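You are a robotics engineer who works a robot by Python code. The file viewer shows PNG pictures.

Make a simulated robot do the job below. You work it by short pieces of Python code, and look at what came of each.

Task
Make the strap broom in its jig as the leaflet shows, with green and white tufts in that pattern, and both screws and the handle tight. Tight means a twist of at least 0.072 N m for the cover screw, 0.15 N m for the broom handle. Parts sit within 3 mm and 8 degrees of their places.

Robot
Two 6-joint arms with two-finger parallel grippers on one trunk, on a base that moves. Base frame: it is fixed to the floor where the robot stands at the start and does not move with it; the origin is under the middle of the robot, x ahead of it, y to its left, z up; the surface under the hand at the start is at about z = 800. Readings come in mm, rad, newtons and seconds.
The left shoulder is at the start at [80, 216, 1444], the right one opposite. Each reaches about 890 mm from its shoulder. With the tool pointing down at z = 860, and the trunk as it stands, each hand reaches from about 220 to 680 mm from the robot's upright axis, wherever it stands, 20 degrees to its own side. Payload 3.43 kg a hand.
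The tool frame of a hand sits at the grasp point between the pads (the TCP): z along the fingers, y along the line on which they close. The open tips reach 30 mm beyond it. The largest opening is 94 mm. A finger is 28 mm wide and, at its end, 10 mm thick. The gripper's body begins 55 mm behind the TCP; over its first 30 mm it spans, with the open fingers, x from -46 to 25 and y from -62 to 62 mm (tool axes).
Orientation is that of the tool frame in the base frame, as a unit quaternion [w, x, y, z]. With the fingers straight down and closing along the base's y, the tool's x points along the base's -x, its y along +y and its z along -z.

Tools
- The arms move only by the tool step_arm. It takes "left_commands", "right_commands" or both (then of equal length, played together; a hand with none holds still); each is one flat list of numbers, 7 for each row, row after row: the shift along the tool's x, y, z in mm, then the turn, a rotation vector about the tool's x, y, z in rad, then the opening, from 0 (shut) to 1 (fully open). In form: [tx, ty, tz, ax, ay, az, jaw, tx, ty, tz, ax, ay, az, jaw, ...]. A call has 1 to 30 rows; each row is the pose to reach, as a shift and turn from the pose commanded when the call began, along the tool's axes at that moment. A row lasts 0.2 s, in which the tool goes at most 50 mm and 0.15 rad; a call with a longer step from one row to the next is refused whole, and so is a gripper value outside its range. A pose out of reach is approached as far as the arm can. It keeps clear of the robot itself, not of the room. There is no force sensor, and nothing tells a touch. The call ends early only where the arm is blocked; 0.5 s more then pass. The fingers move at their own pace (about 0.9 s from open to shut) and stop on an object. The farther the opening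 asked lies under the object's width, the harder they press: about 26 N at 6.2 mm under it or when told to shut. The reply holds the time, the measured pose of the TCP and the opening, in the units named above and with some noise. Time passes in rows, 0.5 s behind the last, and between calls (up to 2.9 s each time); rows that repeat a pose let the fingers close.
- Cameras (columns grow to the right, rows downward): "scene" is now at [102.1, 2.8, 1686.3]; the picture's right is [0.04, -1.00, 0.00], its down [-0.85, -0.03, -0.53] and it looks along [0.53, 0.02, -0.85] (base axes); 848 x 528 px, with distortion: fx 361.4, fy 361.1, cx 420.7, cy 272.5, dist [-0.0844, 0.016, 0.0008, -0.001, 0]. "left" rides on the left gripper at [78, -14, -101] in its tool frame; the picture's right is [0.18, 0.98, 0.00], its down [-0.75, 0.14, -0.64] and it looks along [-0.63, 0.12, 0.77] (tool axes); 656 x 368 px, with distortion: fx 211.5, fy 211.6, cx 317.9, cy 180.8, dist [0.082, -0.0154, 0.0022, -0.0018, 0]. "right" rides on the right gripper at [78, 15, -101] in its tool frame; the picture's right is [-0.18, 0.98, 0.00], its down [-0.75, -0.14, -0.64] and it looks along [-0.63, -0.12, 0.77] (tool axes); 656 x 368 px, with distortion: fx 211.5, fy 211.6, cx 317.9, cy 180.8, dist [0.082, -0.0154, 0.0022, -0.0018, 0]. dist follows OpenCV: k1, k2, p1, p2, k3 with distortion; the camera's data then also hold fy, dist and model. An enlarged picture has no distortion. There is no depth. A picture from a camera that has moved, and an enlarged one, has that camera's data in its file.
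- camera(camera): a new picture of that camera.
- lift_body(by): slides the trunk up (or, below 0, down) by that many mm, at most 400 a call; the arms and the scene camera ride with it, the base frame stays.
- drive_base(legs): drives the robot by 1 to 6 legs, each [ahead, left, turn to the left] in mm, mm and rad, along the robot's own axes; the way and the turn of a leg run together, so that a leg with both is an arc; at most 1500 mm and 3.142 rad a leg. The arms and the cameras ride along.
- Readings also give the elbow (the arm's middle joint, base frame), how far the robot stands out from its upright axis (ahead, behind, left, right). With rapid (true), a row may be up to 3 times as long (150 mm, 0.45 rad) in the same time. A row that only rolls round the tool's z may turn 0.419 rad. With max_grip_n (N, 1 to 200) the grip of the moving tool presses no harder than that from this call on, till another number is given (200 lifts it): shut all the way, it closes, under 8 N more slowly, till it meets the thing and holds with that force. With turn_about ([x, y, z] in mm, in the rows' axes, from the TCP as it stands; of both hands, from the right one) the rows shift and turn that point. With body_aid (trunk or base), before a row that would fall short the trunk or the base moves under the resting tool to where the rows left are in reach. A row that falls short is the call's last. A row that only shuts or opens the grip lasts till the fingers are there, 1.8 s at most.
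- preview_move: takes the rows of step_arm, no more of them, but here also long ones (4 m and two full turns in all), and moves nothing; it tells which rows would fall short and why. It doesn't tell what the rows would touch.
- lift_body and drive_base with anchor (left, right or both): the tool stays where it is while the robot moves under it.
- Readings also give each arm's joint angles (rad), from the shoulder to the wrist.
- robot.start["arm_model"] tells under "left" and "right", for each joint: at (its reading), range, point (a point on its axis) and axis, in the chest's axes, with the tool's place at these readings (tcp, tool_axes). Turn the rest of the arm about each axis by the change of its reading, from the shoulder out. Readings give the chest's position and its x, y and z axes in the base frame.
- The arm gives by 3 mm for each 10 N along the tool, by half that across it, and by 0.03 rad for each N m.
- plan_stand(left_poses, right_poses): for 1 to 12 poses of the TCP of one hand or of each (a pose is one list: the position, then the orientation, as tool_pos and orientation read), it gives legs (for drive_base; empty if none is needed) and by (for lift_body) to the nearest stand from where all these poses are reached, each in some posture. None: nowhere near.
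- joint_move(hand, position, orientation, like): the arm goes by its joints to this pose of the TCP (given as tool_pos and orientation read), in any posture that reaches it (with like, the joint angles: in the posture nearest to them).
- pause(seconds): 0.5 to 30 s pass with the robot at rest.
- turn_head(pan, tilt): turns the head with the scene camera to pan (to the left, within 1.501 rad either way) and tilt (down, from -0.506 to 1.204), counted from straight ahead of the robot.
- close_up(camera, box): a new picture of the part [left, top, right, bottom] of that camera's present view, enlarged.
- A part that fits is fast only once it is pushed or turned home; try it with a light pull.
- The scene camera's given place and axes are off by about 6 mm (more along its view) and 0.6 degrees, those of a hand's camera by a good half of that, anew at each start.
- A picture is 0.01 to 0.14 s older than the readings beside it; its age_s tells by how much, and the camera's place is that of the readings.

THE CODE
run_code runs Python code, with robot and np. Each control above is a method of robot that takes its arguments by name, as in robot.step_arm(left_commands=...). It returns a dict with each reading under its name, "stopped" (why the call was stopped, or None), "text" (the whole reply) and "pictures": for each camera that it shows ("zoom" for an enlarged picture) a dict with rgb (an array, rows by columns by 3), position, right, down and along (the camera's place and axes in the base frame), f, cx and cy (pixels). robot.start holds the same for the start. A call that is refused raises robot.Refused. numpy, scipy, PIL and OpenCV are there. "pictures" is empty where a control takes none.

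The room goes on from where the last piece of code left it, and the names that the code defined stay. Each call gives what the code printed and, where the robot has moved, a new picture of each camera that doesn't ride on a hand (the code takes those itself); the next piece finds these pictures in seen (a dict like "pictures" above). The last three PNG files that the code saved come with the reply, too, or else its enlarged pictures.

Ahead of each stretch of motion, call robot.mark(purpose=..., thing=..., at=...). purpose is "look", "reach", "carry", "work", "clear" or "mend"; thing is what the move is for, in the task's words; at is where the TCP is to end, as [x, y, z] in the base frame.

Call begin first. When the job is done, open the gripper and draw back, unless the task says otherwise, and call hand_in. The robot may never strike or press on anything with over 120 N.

Request:
begin()

```text
The code runs in /workdir/runs/start0.
clock: 0.0
left_tool_pos: [463.8, 437.8, 999.3]
left_orientation: [0.0, 0.001, 1.0, 0.0]
left_width: 94.1
left_joint angles: [0.525, 0.29, 0.0, 1.709, 0.0, -1.998, -0.525]
left_elbow: [200.6, 282.1, 1106.3]
right_tool_pos: [553.9, -83.9, 1000.3]
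right_orientation: [-0.001, -0.001, 1.0, 0.0]
right_width: 94.3
right_joint angles: [-0.272, 0.421, 0.0, 1.511, 0.0, -1.93, 0.272]
right_elbow: [257.5, -163.4, 1127.1]
trunk travel left (down, up): [-775.0, 65.0]
robot x, y, heading: [-1.1, -1.4, -0.003]
stands out: [601.0, 332.0, 500.0, 304.0]
chest position: [-0.1, 1.0, 1442.8]
chest axes: [[1.0, 0.0, -0.0002], [0.0, 1.0, -0.0001], [0.0002, 0.0001, 1.0]]
head pan, tilt: [0.037, 1.016]
at 0 s; pictures: scene
```

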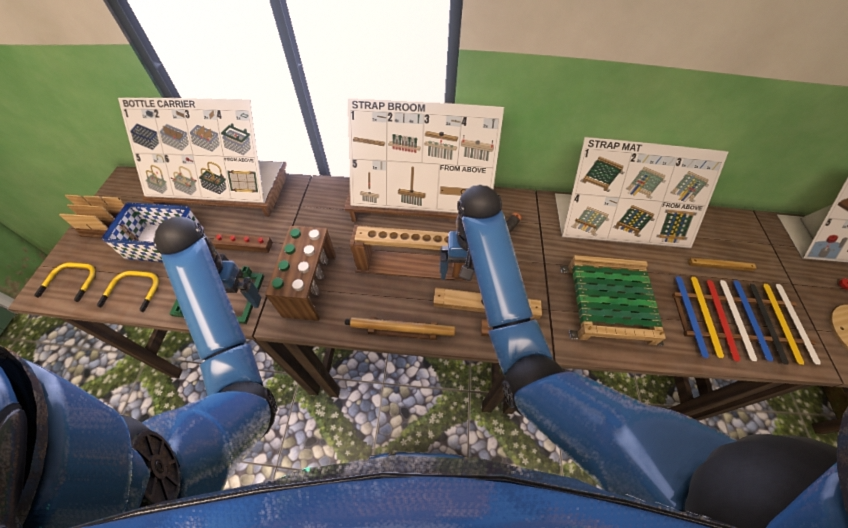

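```python
from PIL import Image
import json
print(robot.start.keys())
print(robot.start['arm_model'])
r=robot.close_up(camera='scene', box=[340,92,512,215])
print(r['text'])
Image.fromarray(r['pictures']['zoom']['rgb']).save('leaf.png')
r=robot.close_up(camera='scene', box=[255,200,415,340])
Image.fromarray(r['pictures']['zoom']['rgb']).save('z1.png')
r=robot.close_up(camera='scene', box=[340,195,560,350])
Image.fromarray(r['pictures']['zoom']['rgb']).save('z2.png')
```

```text
dict_keys(['stopped', 'text', 'clock', 'left_tool_pos', 'left_orientation', 'left_width', 'left_joint angles', 'left_elbow', 'right_tool_pos', 'right_orientation', 'right_width', 'right_joint angles', 'right_elbow', 'trunk travel left (down, up)', 'robot x, y, heading', 'stands out', 'chest position', 'chest axes', 'head pan, tilt', 'pictures', 'arm_model'])
{'left': {'at': [0.52569, 0.29025, 0.0, 1.70815, 0.0, -1.9984, -0.52552], 'range': [[-1.8675, 1.8675], [-1.15192, 2.16421], [0.0, 0.0], [0.03491, 2.56563], [-2.86234, 2.86234], [-2.00713, 2.00713], [-3.00197, 3.00197]], 'point': [[79.6, 215.5, 102.1], [79.7, 215.5, 0.2], [106.6, 231.1, -103.9], [200.1, 285.4, -336.4], [293.4, 339.5, -327.9], [463.4, 438.1, -238.3], [463.4, 438.1, -308.3]], 'axis': [[-0.0002, -0.0001, 1.0], [0.5017, -0.865, 0.0001], [0.0, 0.0, 0.0], [0.5017, -0.865, 0.0001], [-0.787, -0.4565, -0.415], [0.5018, -0.865, 0.0], [-0.0002, -0.0001, 1.0]], 'slides': [False, False, False, False, False, False, False], 'tcp': [463.4, 438.1, -443.3], 'tool_axes': [[-1.0, 0.0, -0.0002], [0.0, 1.0, 0.0001], [0.0002, 0.0001, -1.0]]}, 'right': {'at': [-0.27175, 0.41975, 0.0, 1.51111, 0.0, -1.93086, 0.27175], 'range': [[-1.8675, 1.8675], [-1.15192, 2.16421], [0.0, 0.0], [0.03491, 2.56563], [-2.86234, 2.86234], [-2.00713, 2.00713], [-3.00197,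 3.00197]], 'point': [[79.6, -215.7, 102.1], [79.7, -215.7, 0.2], [122.4, -203.8, -99.1], [254.6, -167.0, -315.6], [358.8, -138.0, -314.4], [553.4, -83.7, -238.3], [553.4, -83.7, -308.3]], 'axis': [[0.0002, 0.0001, -1.0], [0.2685, -0.9633, 0.0], [0.0, 0.0, 0.0], [0.2685, -0.9633, 0.0], [0.9015, 0.2512, 0.3525], [0.2684, -0.9633, 0.0], [0.0002, 0.0, -1.0]], 'slides': [False, False, False, False, False, False, False], 'tcp': [553.5, -83.7, -443.3], 'tool_axes': [[-1.0, 0.0, -0.0002], [0.0, 1.0, 0.0], [0.0002, 0.0, -1.0]]}}
4.11 times; it has an f, cx and cy of its own
at 0 s; pictures: leaf.png, z1.png, z2.png
```

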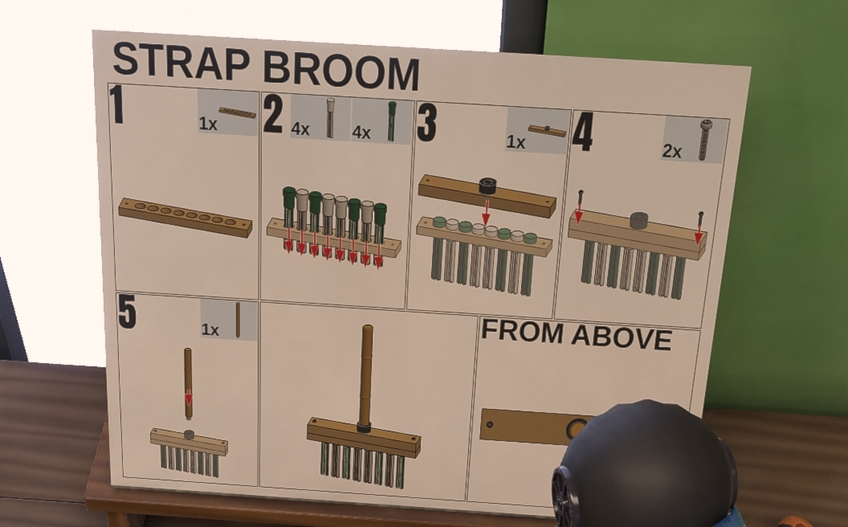

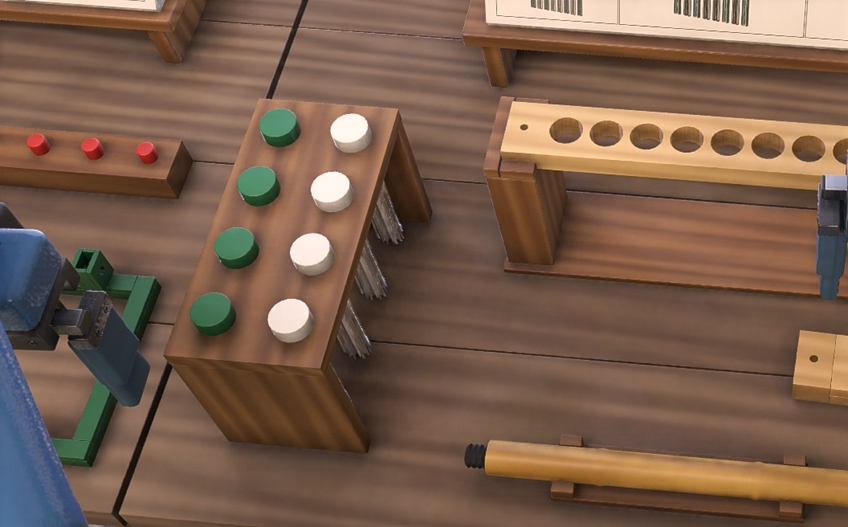

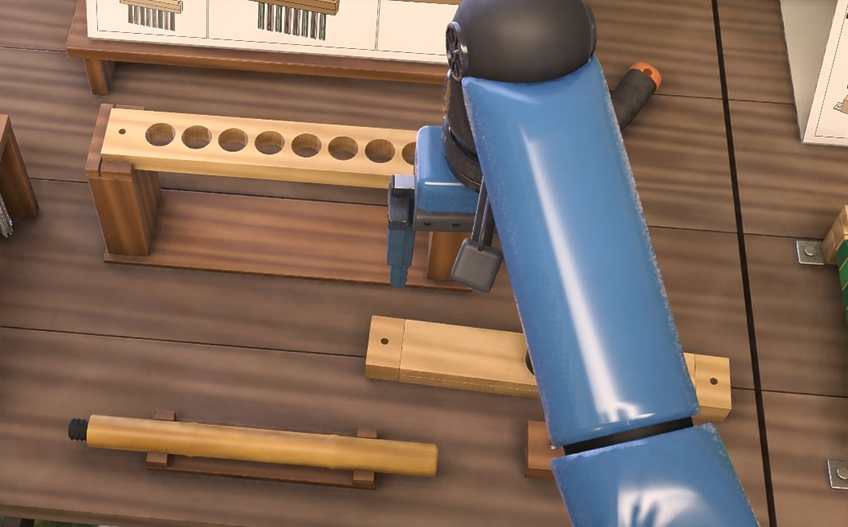

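```python
r=robot.close_up(camera='scene', box=[383,108,468,165])
Image.fromarray(r['pictures']['zoom']['rgb']).save('leaf.png')
for c in ['left','right']:
    r=robot.camera(camera=c)
    print(r['text'])
    p=r['pictures'][c]
    print({k:v for k,v in p.items() if k!='rgb'})
    Image.fromarray(p['rgb']).resize((1312,736),Image.LANCZOS).save(c+'.png')
print({k:v for k,v in robot.start['pictures']['scene'].items() if k!='rgb'})
```

```text
taken
{'position': array([ 386.4,  422.3, 1100. ]), 'right': array([-1.859e-01,  9.826e-01,  4.000e-04]), 'down': array([0.754 , 0.1424, 0.6412]), 'along': array([ 0.63  ,  0.1196, -0.7673]), 'f': 211.5, 'cx': 317.9, 'cy': 180.8, 'fy': 211.6, 'dist': array([ 0.082 , -0.0154,  0.0022, -0.0018,  0.    ]), 'model': 'radial', 'age_s': 0.048}
taken
{'position': array([ 477.8,  -67.3, 1099.8]), 'right': array([ 1.832e-01,  9.831e-01, -6.000e-04]), 'down': array([ 0.7532, -0.14  ,  0.6428]), 'along': array([ 0.6318, -0.1182, -0.766 ]), 'f': 211.5, 'cx': 317.9, 'cy': 180.8, 'fy': 211.6, 'dist': array([ 0.082 , -0.0154,  0.0022, -0.0018,  0.    ]), 'model': 'radial', 'age_s': 0.031}
{'position': array([ 102.1,    2.8, 1686.3]), 'right': array([ 3.620e-02, -9.993e-01,  1.000e-04]), 'down': array([-0.8495, -0.0308, -0.5267]), 'along': array([ 0.5263,  0.019 , -0.8501]), 'f': 361.4, 'cx': 420.7, 'cy': 272.5, 'fy': 361.1, 'dist': array([-0.0844,  0.016 ,  0.0008, -0.001 ,  0.    ]), 'model': 'radial', 'age_s': 0.021}
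at 0 s; pictures: leaf.png, left.png, right.png
```

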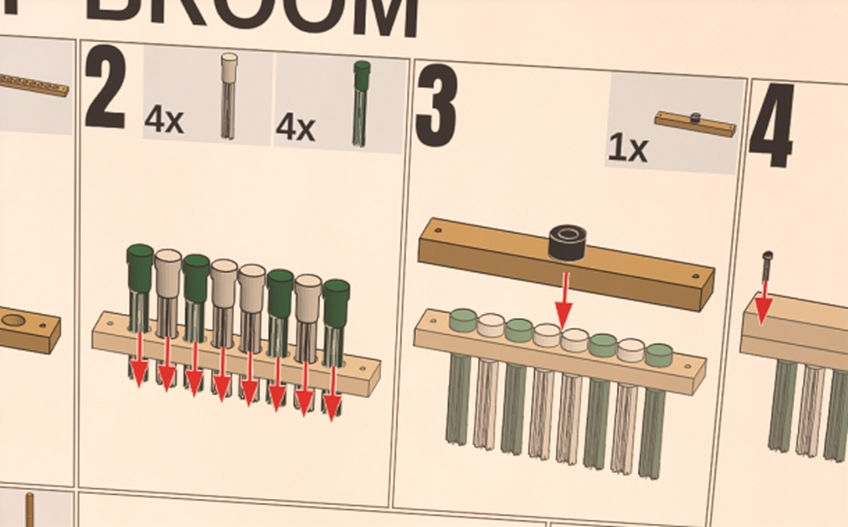

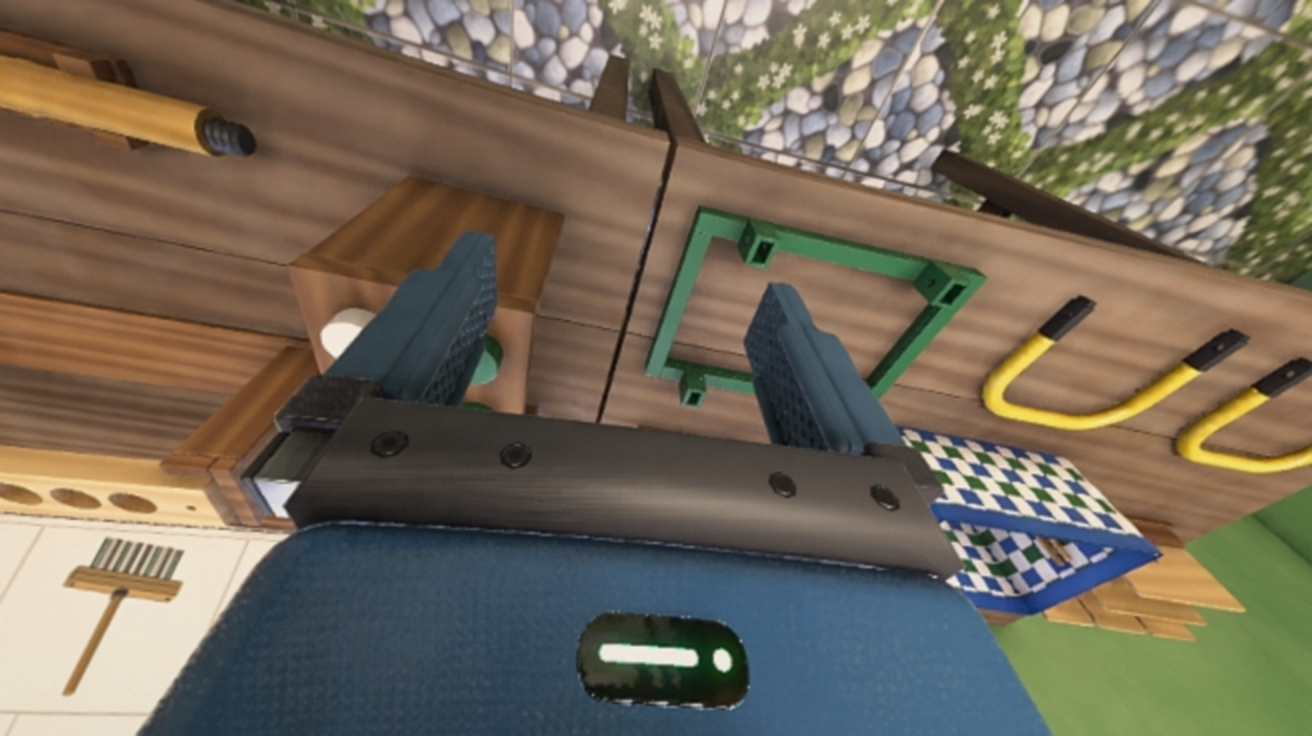

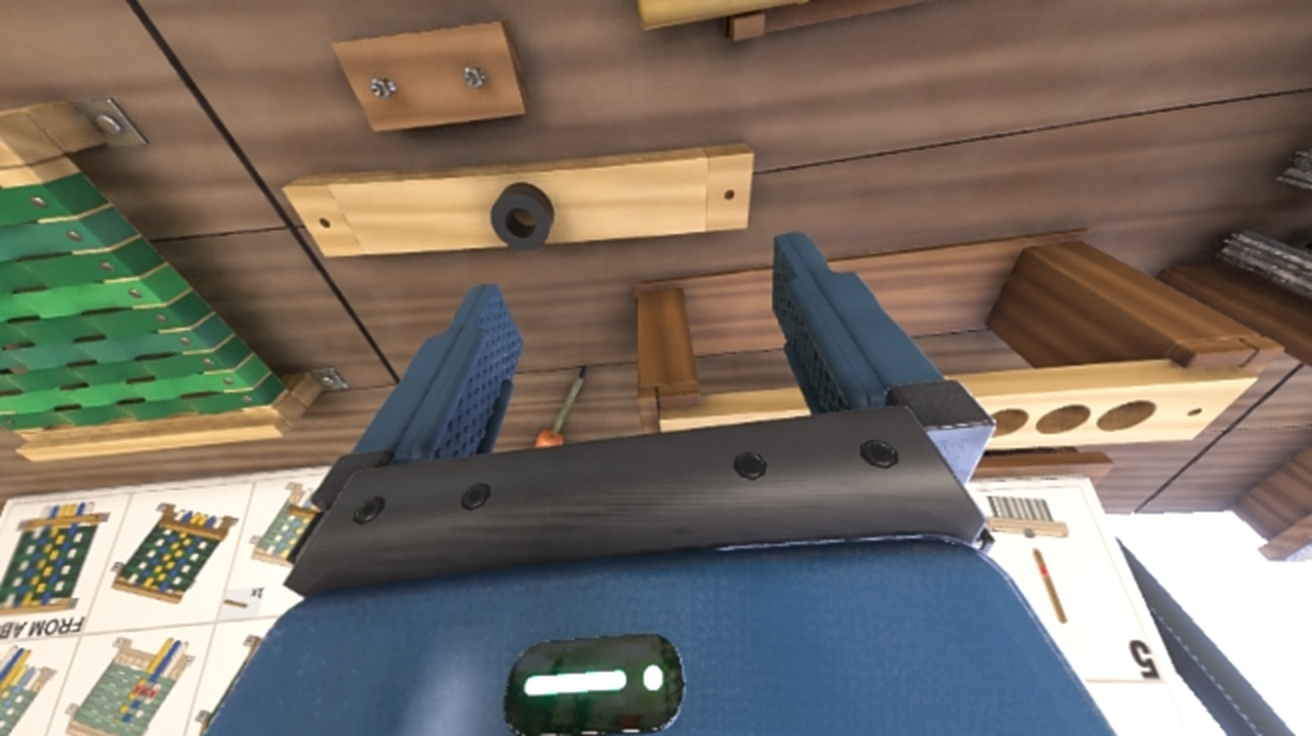

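```python
import cv2, pickle
from scipy.spatial.transform import Rotation as Rot
from PIL import ImageDraw
np.set_printoptions(precision=2, suppress=True, linewidth=160)
P={}
def Kof(p):
    K=np.array([[p['f'],0,p['cx']],[0,p.get('fy',p['f']),p['cy']],[0,0,1.]])
    d=p.get('dist',None)
    d=np.zeros(5) if d is None else np.array(d,float)
    return K,d
def Rof(p):
    M=np.array([p['right'],p['down'],p['along']],float).T
    U,S,V=np.linalg.svd(M); return U@V
def ray(p,u,v):
    K,d=Kof(p)
    n=cv2.undistortPointsIter(np.array([[[u,v]]],float),K,d,None,None,(3,100,1e-9))[0,0]
    r=Rof(p)@np.array([n[0],n[1],1.]); return np.array(p['position'],float), r/np.linalg.norm(r)
def onz(p,u,v,z):
    o,r=ray(p,u,v); return o+r*(z-o[2])/r[2]
def proj(p,X):
    K,d=Kof(p); X=np.atleast_2d(np.array(X,float))
    c=(X-np.array(p['position']))@Rof(p)
    return cv2.projectPoints(c,np.zeros(3),np.zeros(3),K,d)[0][:,0].squeeze()
def tri(*obs):
    A=np.zeros((3,3));b=np.zeros(3);rs=[]
    for p,u,v in obs:
        o,r=ray(p,u,v);M=np.eye(3)-np.outer(r,r);A+=M;b+=M@o;rs.append((o,M))
    X=np.linalg.solve(A,b)
    return X,[round(float(np.linalg.norm(M@(X-o))),2) for o,M in rs]
def zoom(cam,box,name,save=True):
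    r=robot.close_up(camera=cam,box=[int(b) for b in box]); p=r['pictures']['zoom']; P[name]=p
    if save: Image.fromarray(p['rgb']).save(name+'.png')
    return p
def cam(c,name,save=True,k=2):
    r=robot.camera(camera=c); p=r['pictures'][c]; P[name]=p
    if save:
        im=Image.fromarray(p['rgb']); im.resize((im.width*k,im.height*k),Image.LANCZOS).save(name+'.png')
    return p
cam('scene','s0',False);cam('left','l0',False);cam('right','r0',False)
p=zoom('right',[155,0,285,75],'r_screws');print({k:(v if k!='rgb' else v.shape) for k,v in p.items()})
zoom('right',[135,55,385,145],'r_cover')
zoom('right',[240,160,360,235],'r_drv');
```

```text
{'position': array([ 477.8,  -67.3, 1099.8]), 'right': array([ 0.18,  0.98, -0.  ]), 'down': array([ 0.75, -0.14,  0.64]), 'along': array([ 0.63, -0.12, -0.77]), 'f': 1089.9, 'cx': 805.8, 'cy': 891.6, 'age_s': 0.031, 'rgb': (373, 656, 3)}
at 0 s; pictures: r_screws.png, r_cover.png, r_drv.png
```

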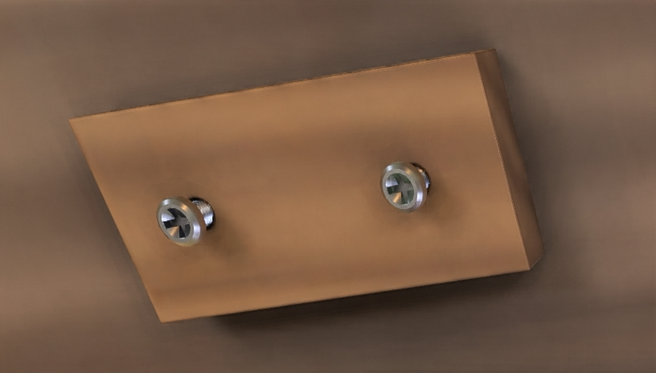

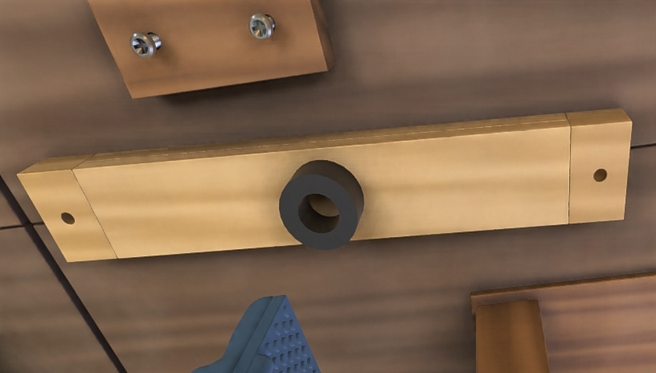

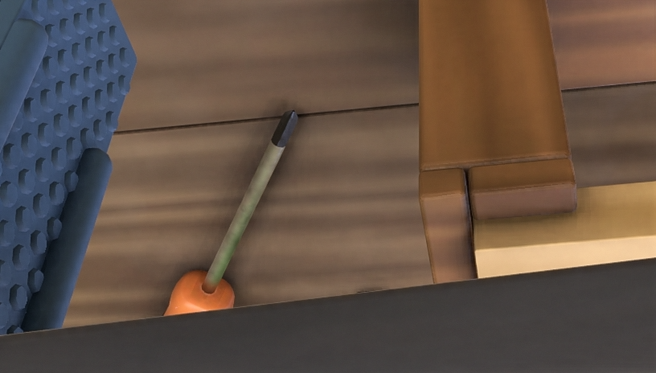

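```python
zoom('scene',[262,220,342,325],'s_rack')
zoom('scene',[343,215,473,285],'s_jig')
zoom('right',[460,100,656,250],'r_jig');
```

```text
at 0 s; pictures: s_rack.png, s_jig.png, r_jig.png
```

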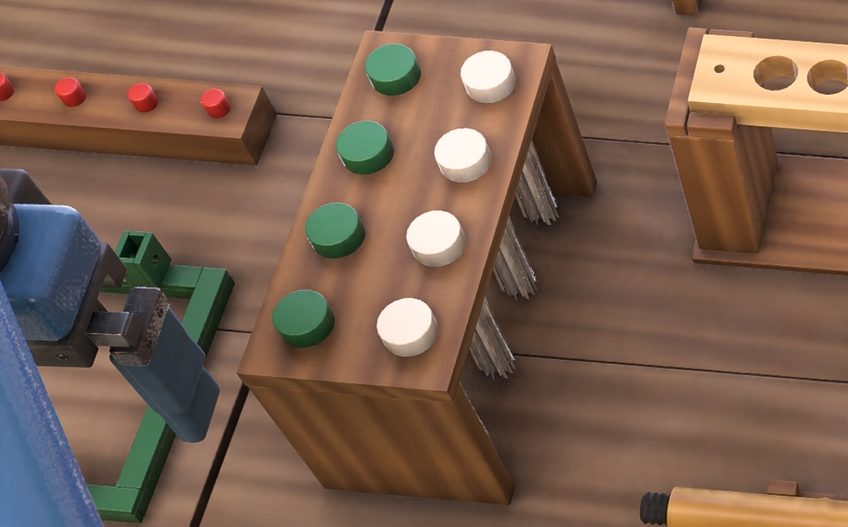

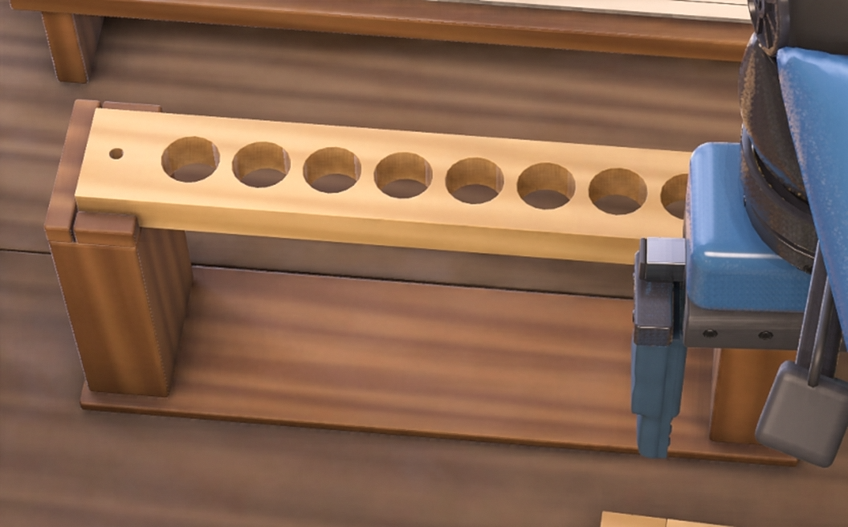

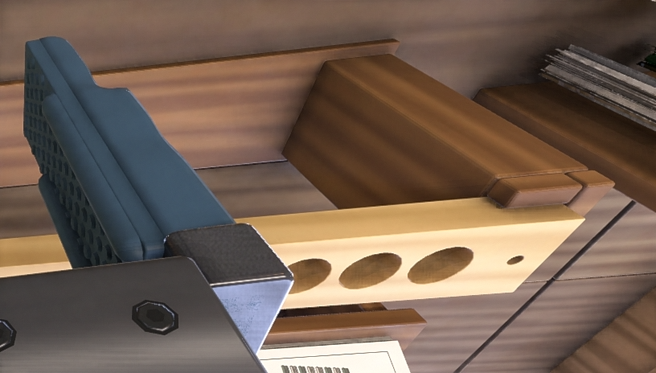

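```python
zoom('left',[0,15,150,100],'l_handle')
zoom('left',[130,80,300,215],'l_rack')
zoom('left',[0,160,180,280],'l_jig');
```

```text
at 0 s; pictures: l_handle.png, l_rack.png, l_jig.png
```

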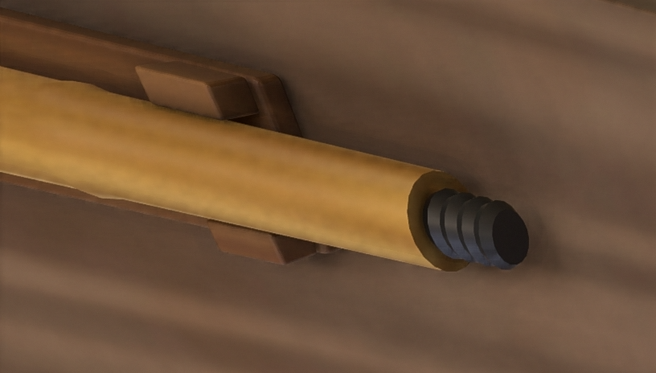

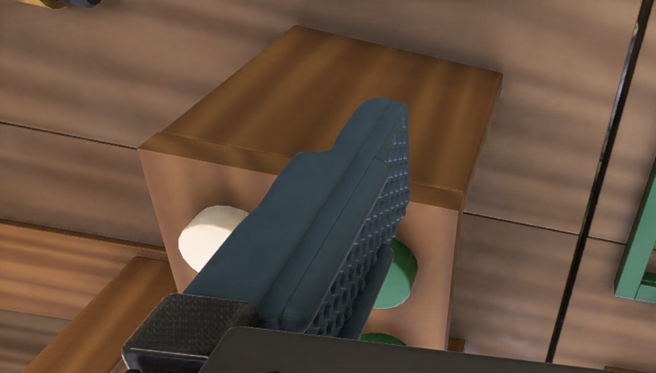

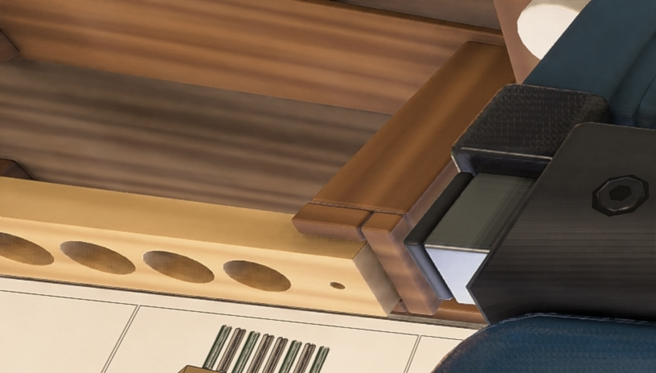

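```python
sj,rj,lj=P['s_jig'],P['r_jig'],P['l_jig']
print('pilot L',tri((sj,116.5,153.5),(rj,515.5,260.5),(lj,337.5,286)))
print('pilot L hands',tri((rj,515.5,260.5),(lj,337.5,286)))
print('h1',tri((sj,190,159),(rj,440,265.5),(lj,257,276)), tri((rj,440,265.5),(lj,257,276)))
print('h2',tri((sj,261,164),(rj,370,271),(lj,178.5,267)), tri((rj,370,271),(lj,178.5,267)))
sr,lr=P['s_rack'],P['l_rack']
print('rack top near right',tri((sr,447,391),(lr,139,149)))
print('rack top near left',tri((sr,238,374),(lr,459,210)))
print('rack bot near right',tri((sr,510,504),(lr,298,25)))
print('rack bot near left',tri((sr,325,489),(lr,501,72)))
print('jig base near-left', tri((sj,81,405),(rj,397,41)))
for z in (800,):
    print(onz(sr,510,504,z),onz(lr,298,25,z))
zoom('scene',[335,305,465,345],'s_handle')
zoom('scene',[425,275,555,345],'s_cover')
zoom('scene',[490,195,545,245],'s_drv');
```

```text
pilot L (array([695.53, 185.02, 932.01]), [7.67, 4.71, 3.67])
pilot L hands (array([700.05, 186.1 , 933.37]), [0.81, 0.81])
h1 (array([693.6 , 154.72, 931.94]), [7.47, 4.41, 3.71]) (array([697.96, 155.73, 933.26]), [0.66, 0.66])
h2 (array([692.02, 125.84, 932.01]), [7.52, 4.21, 3.92]) (array([696.33, 127.02, 933.32]), [0.54, 0.54])
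rack top near right (array([497.62, 292.68, 925.13]), [5.57, 5.57])
rack top near left (array([500.33, 394.49, 928.94]), [4.88, 4.88])
rack bot near right (array([498.17, 292.74, 793.59]), [6.49, 6.49])
rack bot near left (array([501.01, 393.48, 798.8 ]), [6.44, 6.44])
jig base near-left (array([654.34, 212.52, 801.94]), [7.34, 7.34])
[488.31 290.24 800.  ] [502.63 294.03 800.  ]
at 0 s; pictures: s_handle.png, s_cover.png, s_drv.png
```

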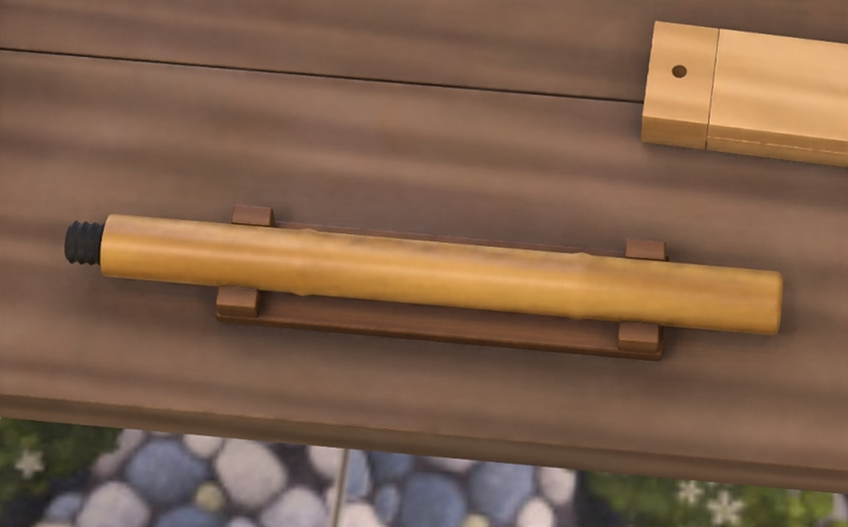

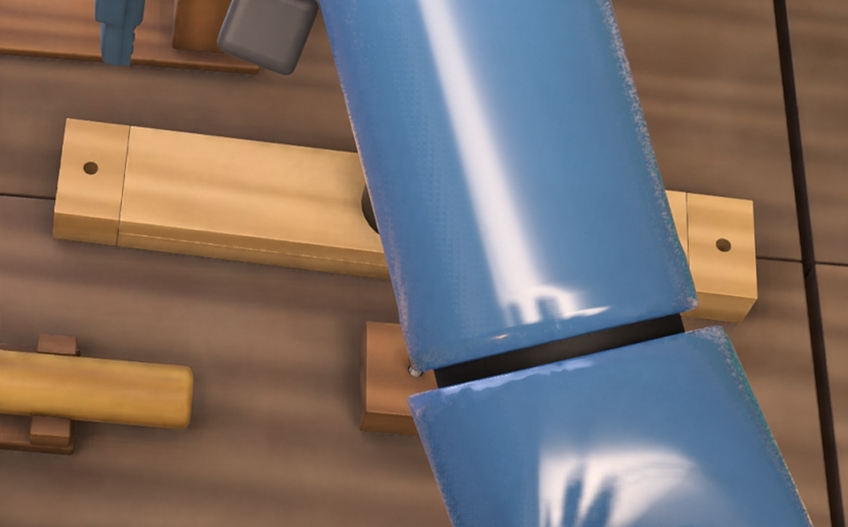

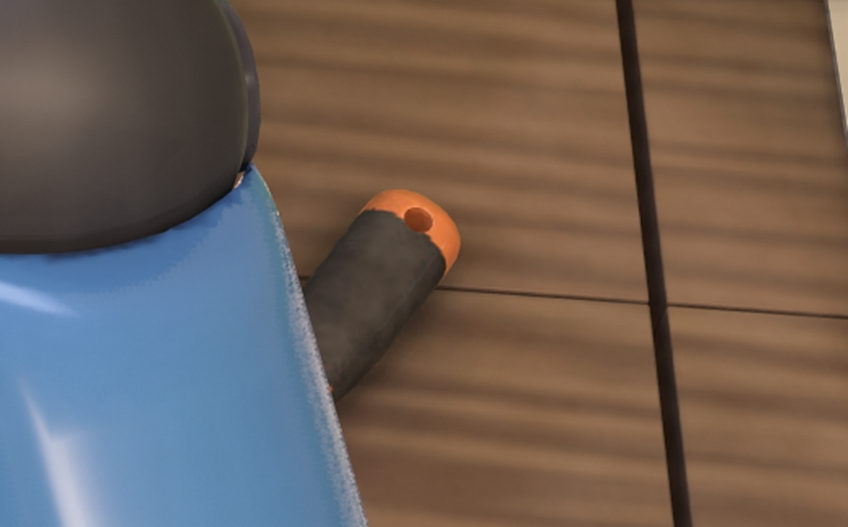

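```python
np.set_printoptions(precision=4, suppress=True, linewidth=160)
for i in range(3):
    r=robot.camera(camera='right'); p=r['pictures']['right']; print(p['position'],p['right'],p['along'], [k for k in r.keys()])
print(P['r0']['position'],P['l0']['position'],P['s0']['position'])
r=robot.preview_move(left_commands=[0,0,-10,0,0,0,1]); print(r['text'],r.keys())
s0=P['s0']
np.set_printoptions(precision=1, suppress=True, linewidth=160)
for n,(u,v) in dict(edge1=(300,343),edge2=(480,360),edge3=(255,338),junc=(553,365)).items(): print(n,onz(s0,u,v,800))
zoom('scene',[200,320,560,500],'s_floor');
```

```text
[ 477.8  -67.3 1099.8] [ 0.1832  0.9831 -0.0006] [ 0.6318 -0.1182 -0.766 ] ['stopped', 'text', 'taken', 'pictures']
[ 477.8  -67.3 1099.8] [ 0.1832  0.9831 -0.0006] [ 0.6318 -0.1182 -0.766 ] ['stopped', 'text', 'taken', 'pictures']
[ 477.8  -67.3 1099.8] [ 0.1832  0.9831 -0.0006] [ 0.6318 -0.1182 -0.766 ] ['stopped', 'text', 'taken', 'pictures']
[ 477.8  -67.3 1099.8] [ 386.4  422.3 1100. ] [ 102.1    2.8 1686.3]
left hand would fall short: row 1 (row 1: joint 5 at its end (1 is at the shoulder); short by 5.0 mm and 0.0 rad; the last pose is in reach with the trunk moved by 50.0 mm; with body_aid the robot looks for a place from which the rows are in reach) dict_keys(['stopped', 'text', 'left hand would fall short', 'pictures'])
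edge1 [423.9 328.3 800. ]
edge2 [ 396.5 -136.5  800. ]
edge3 [431.9 452.  800. ]
junc [ 388.1 -321.7  800. ]
at 0 s; pictures: scene, s_floor.png
```

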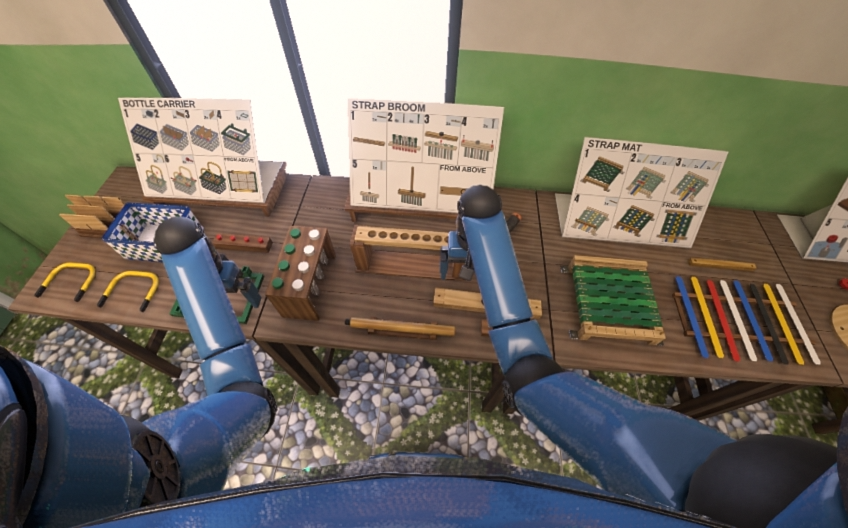

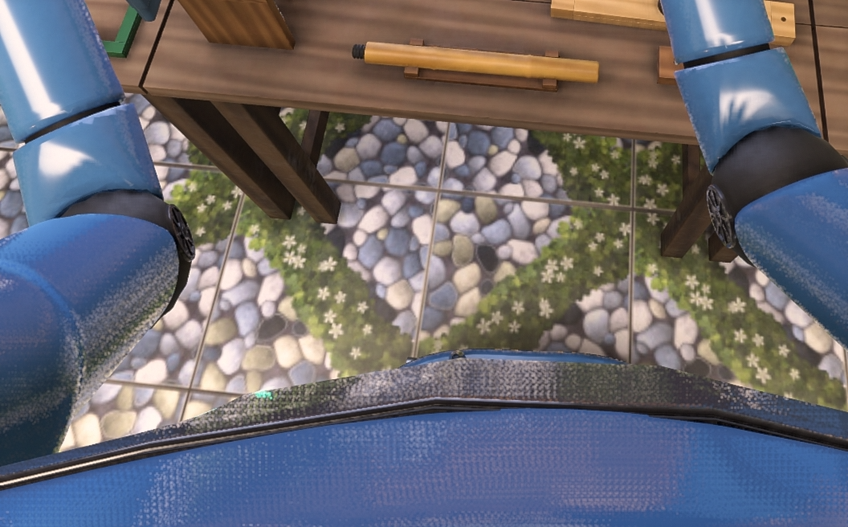

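```python
sf=P['s_floor']
for n,(u,v) in dict(footL1=(338,223),footL2=(320,222),footR1=(662,254),footR2=(680,256),limit=(420,358),lim2=(620,360)).items(): print(n,onz(sf,u,v,0))
AM=robot.start['arm_model']
def rotm(a,t): return Rot.from_rotvec(np.array(a,float)/np.linalg.norm(a)*t).as_matrix()
def fk_chest(h,q):
    m=AM[h]; T=np.array(m['tcp'],float); Rm=np.array(m['tool_axes'],float).T
    el=np.array(m['point'][3],float)
    for i in range(6,-1,-1):
        if i==2: continue
        Ri=rotm(m['axis'][i],q[i]-m['at'][i]); p=np.array(m['point'][i])
        T=p+Ri@(T-p); Rm=Ri@Rm
        if i<3: el=p+Ri@(el-p)
    return T,Rm,el
def q2R(q): return Rot.from_quat([q[1],q[2],q[3],q[0]]).as_matrix()
def R2q(Rm):
    q=Rot.from_matrix(Rm).as_quat(); return [float(q[3]),float(q[0]),float(q[1]),float(q[2])]
for h in ['left','right']:
    print(fk_chest(h,[0,0,0,0,0,0,0]))
    m=AM[h]; pts=np.array(m['point']); print(np.linalg.norm(pts[3]-pts[1]),np.linalg.norm(pts[5]-pts[3]))
# rough scene offset
off=np.array([12,2.5,0])
tuf={'g':[(303,316),(335,227),(365,145),(393,66)],'w':[(407,323),(435,235),(463,152),(488,73)]}
for c in tuf:
    for uv in tuf[c]: print(c,onz(sr,*uv,940)+off)
print('rack corners',[onz(sr,*uv,928)+off for uv in [(238,374),(447,391),(551,44),(366,30)]])
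print('tuft dia',np.linalg.norm(onz(sr,377,321,940)-onz(sr,438,325,940)),'hole dia',np.linalg.norm(onz(sj,373,173,933)-onz(sj,433,177,933)))
sh=P['s_handle']
print('handle',onz(sh,66,241,820)+off,onz(sh,103,245,820)+off,onz(sh,781,303,820)+off,np.linalg.norm(onz(sh,450,240,820)-onz(sh,446,305,820)))
sc_=P['s_cover'];rc=P['r_cover']
print('cover holes',tri((sc_,91,168),(rc,600,175)),tri((sc_,724,245),(rc,67,218)))
print(onz(rc,600,175,822),onz(rc,67,218,822))
rs=P['r_screws'];print('screws',onz(rs,400,187,835),onz(rs,177,222,835))
rd=P['r_drv'];print('drv tip',onz(rd,294,112,803),onz(rd,209,288,812),'end',onz(P['s_drv'],428,205,815)+off)
```

```text
footL1 [461.6 388.6   0. ]
footL2 [462.2 425.3   0. ]
footR1 [ 425.7 -262.9    0. ]
footR2 [ 423.3 -298.3    0. ]
limit [225.2 197.9   0. ]
lim2 [ 235.4 -174.5    0. ]
(array([  79.8,  215.5, -884.8]), array([[-1.,  0.,  0.],
       [ 0.,  1.,  0.],
       [-0.,  0., -1.]]), array([ 116.7,  215.6, -362.2]))
364.2550342823006 319.79335515298
(array([  79.9, -215.7, -884.7]), array([[-1., -0.,  0.],
       [-0.,  1., -0.],
       [-0., -0., -1.]]), array([ 116.8, -215.7, -362.2]))
364.2682253504964 319.68049674636075
g [533.9 365.9 940. ]
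g [585.5 362.6 940. ]
g [635.9 359.1 940. ]
g [687.4 356.  940. ]
w [531.9 314.7 940. ]
w [582.6 311.7 940. ]
w [633.3 307.9 940. ]
w [684.6 304.9 940. ]
rack corners [array([507.5, 395.1, 928. ]), array([502. , 292.4, 928. ]), array([714.7, 279.3, 928. ]), array([720.7, 381.9, 928. ])]
tuft dia 29.96061504386425 hole dia 24.297537576491923
handle [492.4 216.9 820. ] [491.2 201.8 820. ] [476.2 -69.3 820. ] 27.858643798285026
cover holes (array([583.8, -27.4, 799. ]), [6.94, 6.94]) (array([ 556.7, -304.2,  795.8]), [4.66, 4.66])
[581.  -26.2 822. ] [ 553.8 -287.2  822. ]
screws [ 495.  -155.6  835. ] [ 492.3 -204.1  835. ]
drv tip [ 718.3 -157.8  803. ] [ 797.8 -214.3  812. ] end [ 883.  -277.3  815. ]
at 0 s; pictures: none, as the robot has not moved
```

```python
R0=np.diag([-1.,1,-1])
def Rx(t): return Rot.from_rotvec([t,0,0]).as_matrix()
def Ry(t): return Rot.from_rotvec([0,t,0]).as_matrix()
def Rz(t): return Rot.from_rotvec([0,0,t]).as_matrix()
L1=np.hypot(37,362.2);A1=np.arctan2(37,362.2);L2=np.hypot(37,317.6);A2=np.arctan2(-37,317.6)
RNG=np.array(AM['left']['range'])
def wrap(a): return (a+np.pi)%(2*np.pi)-np.pi
def ik(h,T,Rm,stand):
    # stand=(x,y,heading,chest z); returns list of solutions (both wrist branches), and reach margin
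    bx,by,th,cz=stand; c,s=np.cos(th),np.sin(th); B=np.array([[c,-s,0],[s,c,0],[0,0,1]])
    T=B.T@(np.array(T,float)-[bx,by,cz]); Rm=B.T@Rm
    sg=1 if h=='left' else -1
    w=T-205*Rm[:,2]-np.array([79.7,sg*215.6,0])
    a=np.arctan2(w[1],w[0]); r=np.hypot(w[0],w[1]); D=np.hypot(r,w[2])
    if D>=L1+L2 or D<100: return [],L1+L2-D
    e=np.arccos((D*D-L1*L1-L2*L2)/(2*L1*L2)); q4=e+A1-A2
    q2=np.arctan2(r,-w[2])-np.arctan2(L2*np.sin(e),L1+L2*np.cos(e))-A1
    ca,sa=np.cos(a),np.sin(a); p=-(q2+q4); cp,sp=np.cos(p),np.sin(p)
    F=np.array([[ca,-sa,0],[sa,ca,0],[0,0,1]])@np.array([[cp,0,sp],[0,1,0],[-sp,0,cp]])
    M=F.T@Rm@R0.T
    b=np.arccos(np.clip(M[2,2],-1,1)); al=np.arctan2(M[1,2],M[0,2]); ga=np.arctan2(M[2,1],-M[2,0])
    out=[]
    for (al_,b_,ga_) in ((al,b,ga),(wrap(al+np.pi),-b,wrap(ga+np.pi))):
        out.append(np.array([sg*a,q2,0,q4,sg*al_,-b_,ga_]))
    return out,L1+L2-D
def margin(q):
    m=np.minimum(q-RNG[:,0],RNG[:,1]-q); m[2]=9; return m
for h in ['left','right']:
    print(np.round(ik(h,robot.start[h+'_tool_pos'],q2R(robot.start[h+'_orientation']),(0,0,0,1443))[0],3))
np.set_printoptions(precision=2, suppress=True, linewidth=160)
def Rdown(yaw=0,lean=0):
    # fingers down, closing along base y turned by yaw; lean>0: fingers point forward (tool -x side)
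    return Rz(yaw)@Ry(-lean)@R0
print(Rdown(0,0.3)[:,2],Rdown(-np.pi/2,0.3)[:,2])
TG=[np.array([x,y]) for x,y in [(533.9,365.9),(585.5,362.6),(635.9,359.1),(687.4,356)]]
TW=[np.array([x,y]) for x,y in [(531.9,314.7),(582.6,311.7),(633.3,307.9),(684.6,304.9)]]
u=np.array([-0.06,-1]);u/=np.linalg.norm(u)
HO=[np.array([698,155.7])+u*29*i for i in range(8)]
def score(stand,lean,yr,yb):
    w6=9;rm=999
    for pts,yaw,zs in ((TG+TW,yr,(930,1060)),([HO[0],HO[-1]],yb,(935,1065))):
        Rm=Rdown(yaw,lean)
        for p in pts:
            for z in zs:
                T=np.array([p[0],p[1],z])-30*Rm[:,2]
                s,m=ik('left',T,Rm,stand); rm=min(rm,m)
                if s: w6=min(w6,margin(s[0])[5])
    return w6,rm
res=[]
for lean in (0,0.15,0.25):
  for yr in (0,-np.pi/2,np.pi/2):
    best=None
    for bx in range(40,181,20):
        for by in range(-200,61,20):
            for cz in (1443,1475,1500):
                w6,rm=score((bx,by,0,cz),lean,yr,-np.pi/2-0.06)
                sc=min(w6*200,rm)
                if best is None or sc>best[0]: best=(round(sc,1),bx,by,cz,round(w6,3),round(rm,1))
    print(lean,yr,best)
```

```text
[[ 0.5  0.3  0.   1.7  0.  -2.  -0.5]
 [ 0.5  0.3  0.   1.7 -3.1  2.   2.6]]
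[[-0.3  0.4  0.   1.5  0.  -1.9 -0.3]
 [-0.3  0.4  0.   1.5 -3.1  1.9  2.9]]
[ 0.3   0.   -0.96] [ 0.   -0.3  -0.96]
0 0 (np.float64(-13.2), 100, -200, 1500, np.float64(-0.062), np.float64(-13.2))
0 -1.5707963267948966 (np.float64(-13.2), 100, -200, 1500, np.float64(-0.062), np.float64(-13.2))
0 1.5707963267948966 (np.float64(-13.2), 100, -200, 1500, np.float64(-0.062), np.float64(-13.2))
0.15 0 (np.float64(6.7), 40, -100, 1500, np.float64(0.033), np.float64(9.0))
0.15 -1.5707963267948966 (np.float64(-24.4), 40, -80, 1500, np.float64(-0.115), np.float64(-24.4))
0.15 1.5707963267948966 (np.float64(1.9), 100, -200, 1500, np.float64(0.01), np.float64(2.0))
0.25 0 (np.float64(18.8), 60, -100, 1500, np.float64(0.094), np.float64(21.3))
0.25 -1.5707963267948966 (np.float64(-27.7), 40, -60, 1500, np.float64(-0.138), np.float64(-27.7))
0.25 1.5707963267948966 (np.float64(8.0), 80, -160, 1500, np.float64(0.04), np.float64(9.8))
at 0 s; pictures: none, as the robot has not moved
```

```python
for lean in (0.15,0.2,0.25):
  for yb in (-np.pi/2-0.06,-np.pi/2+0.1):
    out=[]
    for bx in range(20,101,10):
        for by in range(-160,-39,10):
            for cz in (1475,1490,1503):
                w6,rm=score((bx,by,0,cz),lean,-0.06,yb)
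                out.append((round(float(min(w6*200,rm)),1),bx,by,cz,round(float(w6),3),round(float(rm),1)))
    print(lean,round(yb,2),sorted(out)[::-1][:3])
for z in (805,810,815,820,825,830): print(z,onz(sr,496,366,z)+off, onz(sr,519,288,z)+off)
zoom('scene',[285,255,345,315],'s_rack2')
zoom('scene',[392,112,424,134],'s_leaf2')
zoom('right',[590,60,656,150],'r_straps');
```

```text
0.15 -1.63 [(7.0, 50, -120, 1503, 0.036, 7.0), (7.0, 40, -90, 1503, 0.035, 9.7), (6.7, 40, -100, 1503, 0.039, 6.7)]
0.15 -1.47 [(7.0, 50, -120, 1503, 0.036, 7.0), (7.0, 40, -90, 1503, 0.035, 10.2), (6.7, 40, -100, 1503, 0.039, 6.7)]
0.2 -1.63 [(13.9, 60, -140, 1503, 0.069, 14.0), (13.4, 50, -110, 1503, 0.069, 13.4), (13.2, 50, -100, 1503, 0.066, 14.7)]
0.2 -1.47 [(14.5, 50, -120, 1503, 0.072, 14.6), (14.1, 40, -80, 1503, 0.071, 14.6), (13.9, 60, -140, 1503, 0.069, 14.0)]
0.25 -1.63 [(19.3, 60, -100, 1503, 0.097, 19.7), (19.0, 60, -90, 1503, 0.095, 21.1), (18.8, 70, -150, 1503, 0.095, 18.8)]
0.25 -1.47 [(20.6, 60, -130, 1503, 0.103, 22.4), (20.5, 50, -80, 1503, 0.102, 21.8), (20.5, 50, -90, 1503, 0.104, 20.5)]
805 [581.59 314.64 805.  ] [632.93 311.08 805.  ]
810 [578.94 312.88 810.  ] [629.99 309.34 810.  ]
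815 [576.29 311.13 815.  ] [627.04 307.61 815.  ]
820 [573.64 309.37 820.  ] [624.1  305.87 820.  ]
825 [570.98 307.62 825.  ] [621.16 304.14 825.  ]
830 [568.33 305.86 830.  ] [618.21 302.4  830.  ]
at 0 s; pictures: s_rack2.png, s_leaf2.png, r_straps.png
```

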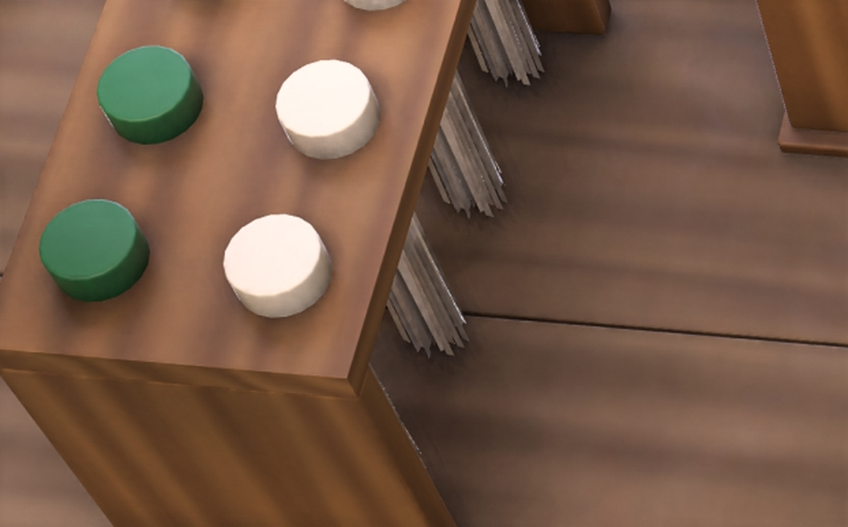

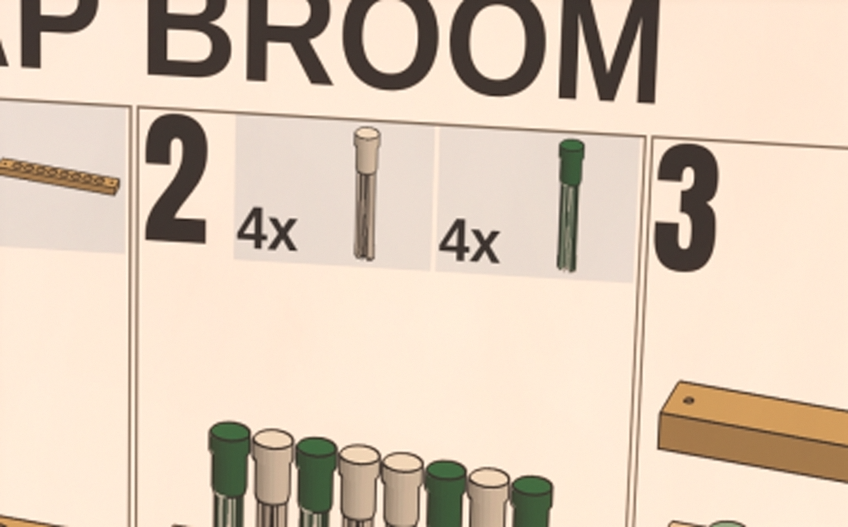

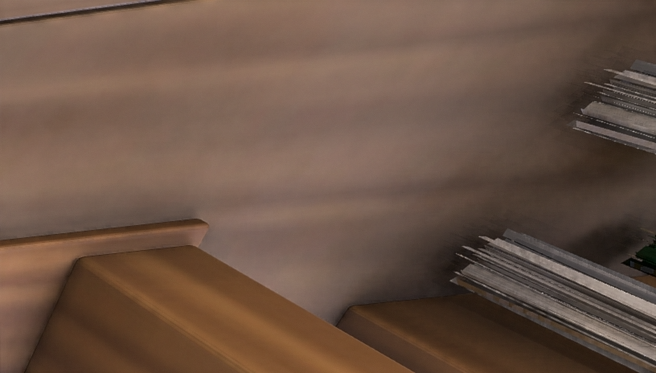

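```python
zoom('left',[190,105,300,205],'l_f1')
zoom('left',[350,130,460,230],'l_f2')
zoom('right',[360,105,470,205],'r_f1');
```

```text
at 0 s; pictures: l_f1.png, l_f2.png, r_f1.png
```

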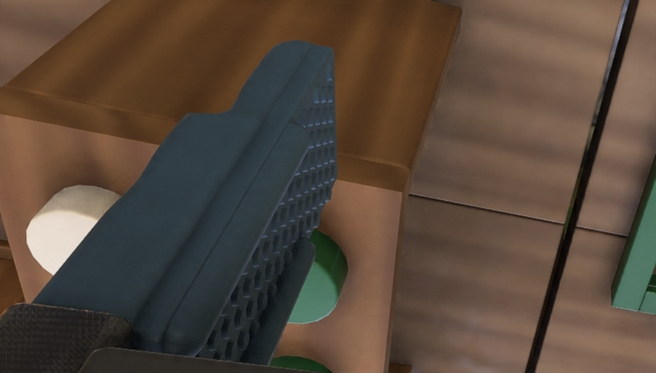

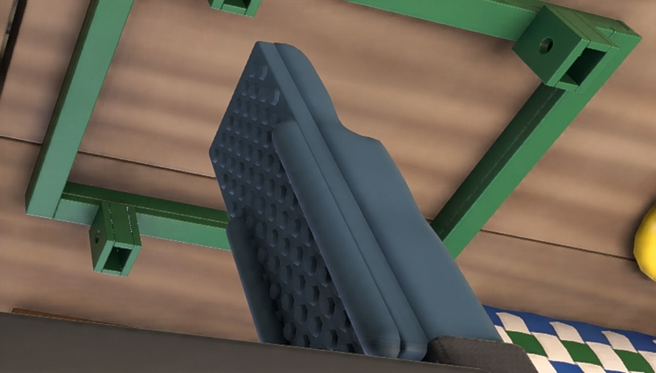

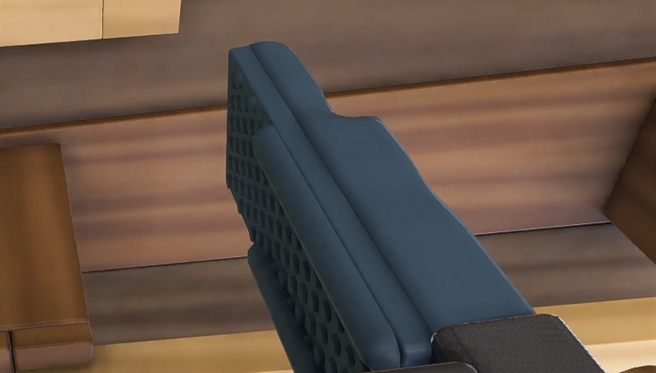

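```python
TL=np.array([463.4,438.1,1000.]);TR=np.array([553.5,-83.7,1000.])
def ony_tool(p,u,v,T,Rm,y):
    o,r=ray(p,u,v); o=Rm.T@(o-T); r=Rm.T@r; return o+r*(y-o[1])/r[1]
for n,pts,T,y in (('l_f1',[(333,49),(335,180),(305,130),(313,243)],TL,-47),('l_f2',[(257,42),(209,152),(274,133),(227,228)],TL,47),('r_f1',[(229,50),(226,184),(254,140),(248,252)],TR,47)):
    print(n,[ony_tool(P[n],*uv,T,R0,y) for uv in pts])
```

```text
l_f1 [array([ 17.26, -47.  ,  21.49]), array([ -7.4 , -47.  ,  20.82]), array([ 11.99, -47.  ,   4.61]), array([-10.3 , -47.  ,   5.92])]
l_f2 [array([ 9.29, 47.  , 39.07]), array([-18.31,  47.  ,  38.91]), array([ 3.24, 47.  , 16.66]), array([-20.44,  47.  ,  16.61])]
r_f1 [array([15.6 , 47.  , 21.83]), array([-10.24,  47.  ,  21.85]), array([ 8.24, 47.  ,  5.94]), array([-13.82,  47.  ,   6.37])]
at 0 s; pictures: none, as the robot has not moved
```

```python
def score2(stand,lean,yr,yb):
    w6=9;rm=999
    for pts,yaw,zs in ((TG+TW,yr,(931,1076)),([HO[0],HO[3],HO[-1]],yb,(935,1076))):
        Rm=Rdown(yaw,lean)
        for p in pts:
            for z in zs:
                T=np.array([p[0],p[1],z])-Rm@[5,0,30]
                s,m=ik('left',T,Rm,stand); rm=min(rm,m)
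                if s: w6=min(w6,margin(s[0])[5])
    return w6,rm
for lean in (0.2,0.25):
    out=[]
    for bx in range(20,101,5):
        for by in range(-160,-39,10):
            w6,rm=score2((bx,by,0,1504),lean,-0.06,-np.pi/2+0.03)
            out.append((round(float(min(w6*200,rm)),1),bx,by,round(float(w6),3),round(float(rm),1)))
    print(lean,sorted(out)[::-1][:5])
```

```text
0.2 [(7.5, 40, -110, 0.039, 7.5), (7.4, 45, -120, 0.037, 7.6), (7.1, 50, -130, 0.035, 7.5), (7.1, 35, -90, 0.037, 7.1), (7.0, 40, -100, 0.035, 10.2)]
0.25 [(13.8, 55, -140, 0.07, 13.8), (13.6, 60, -150, 0.068, 13.7), (13.3, 50, -120, 0.068, 13.3), (13.2, 55, -130, 0.066, 15.7), (13.0, 50, -110, 0.065, 14.9)]
at 0 s; pictures: none, as the robot has not moved
```

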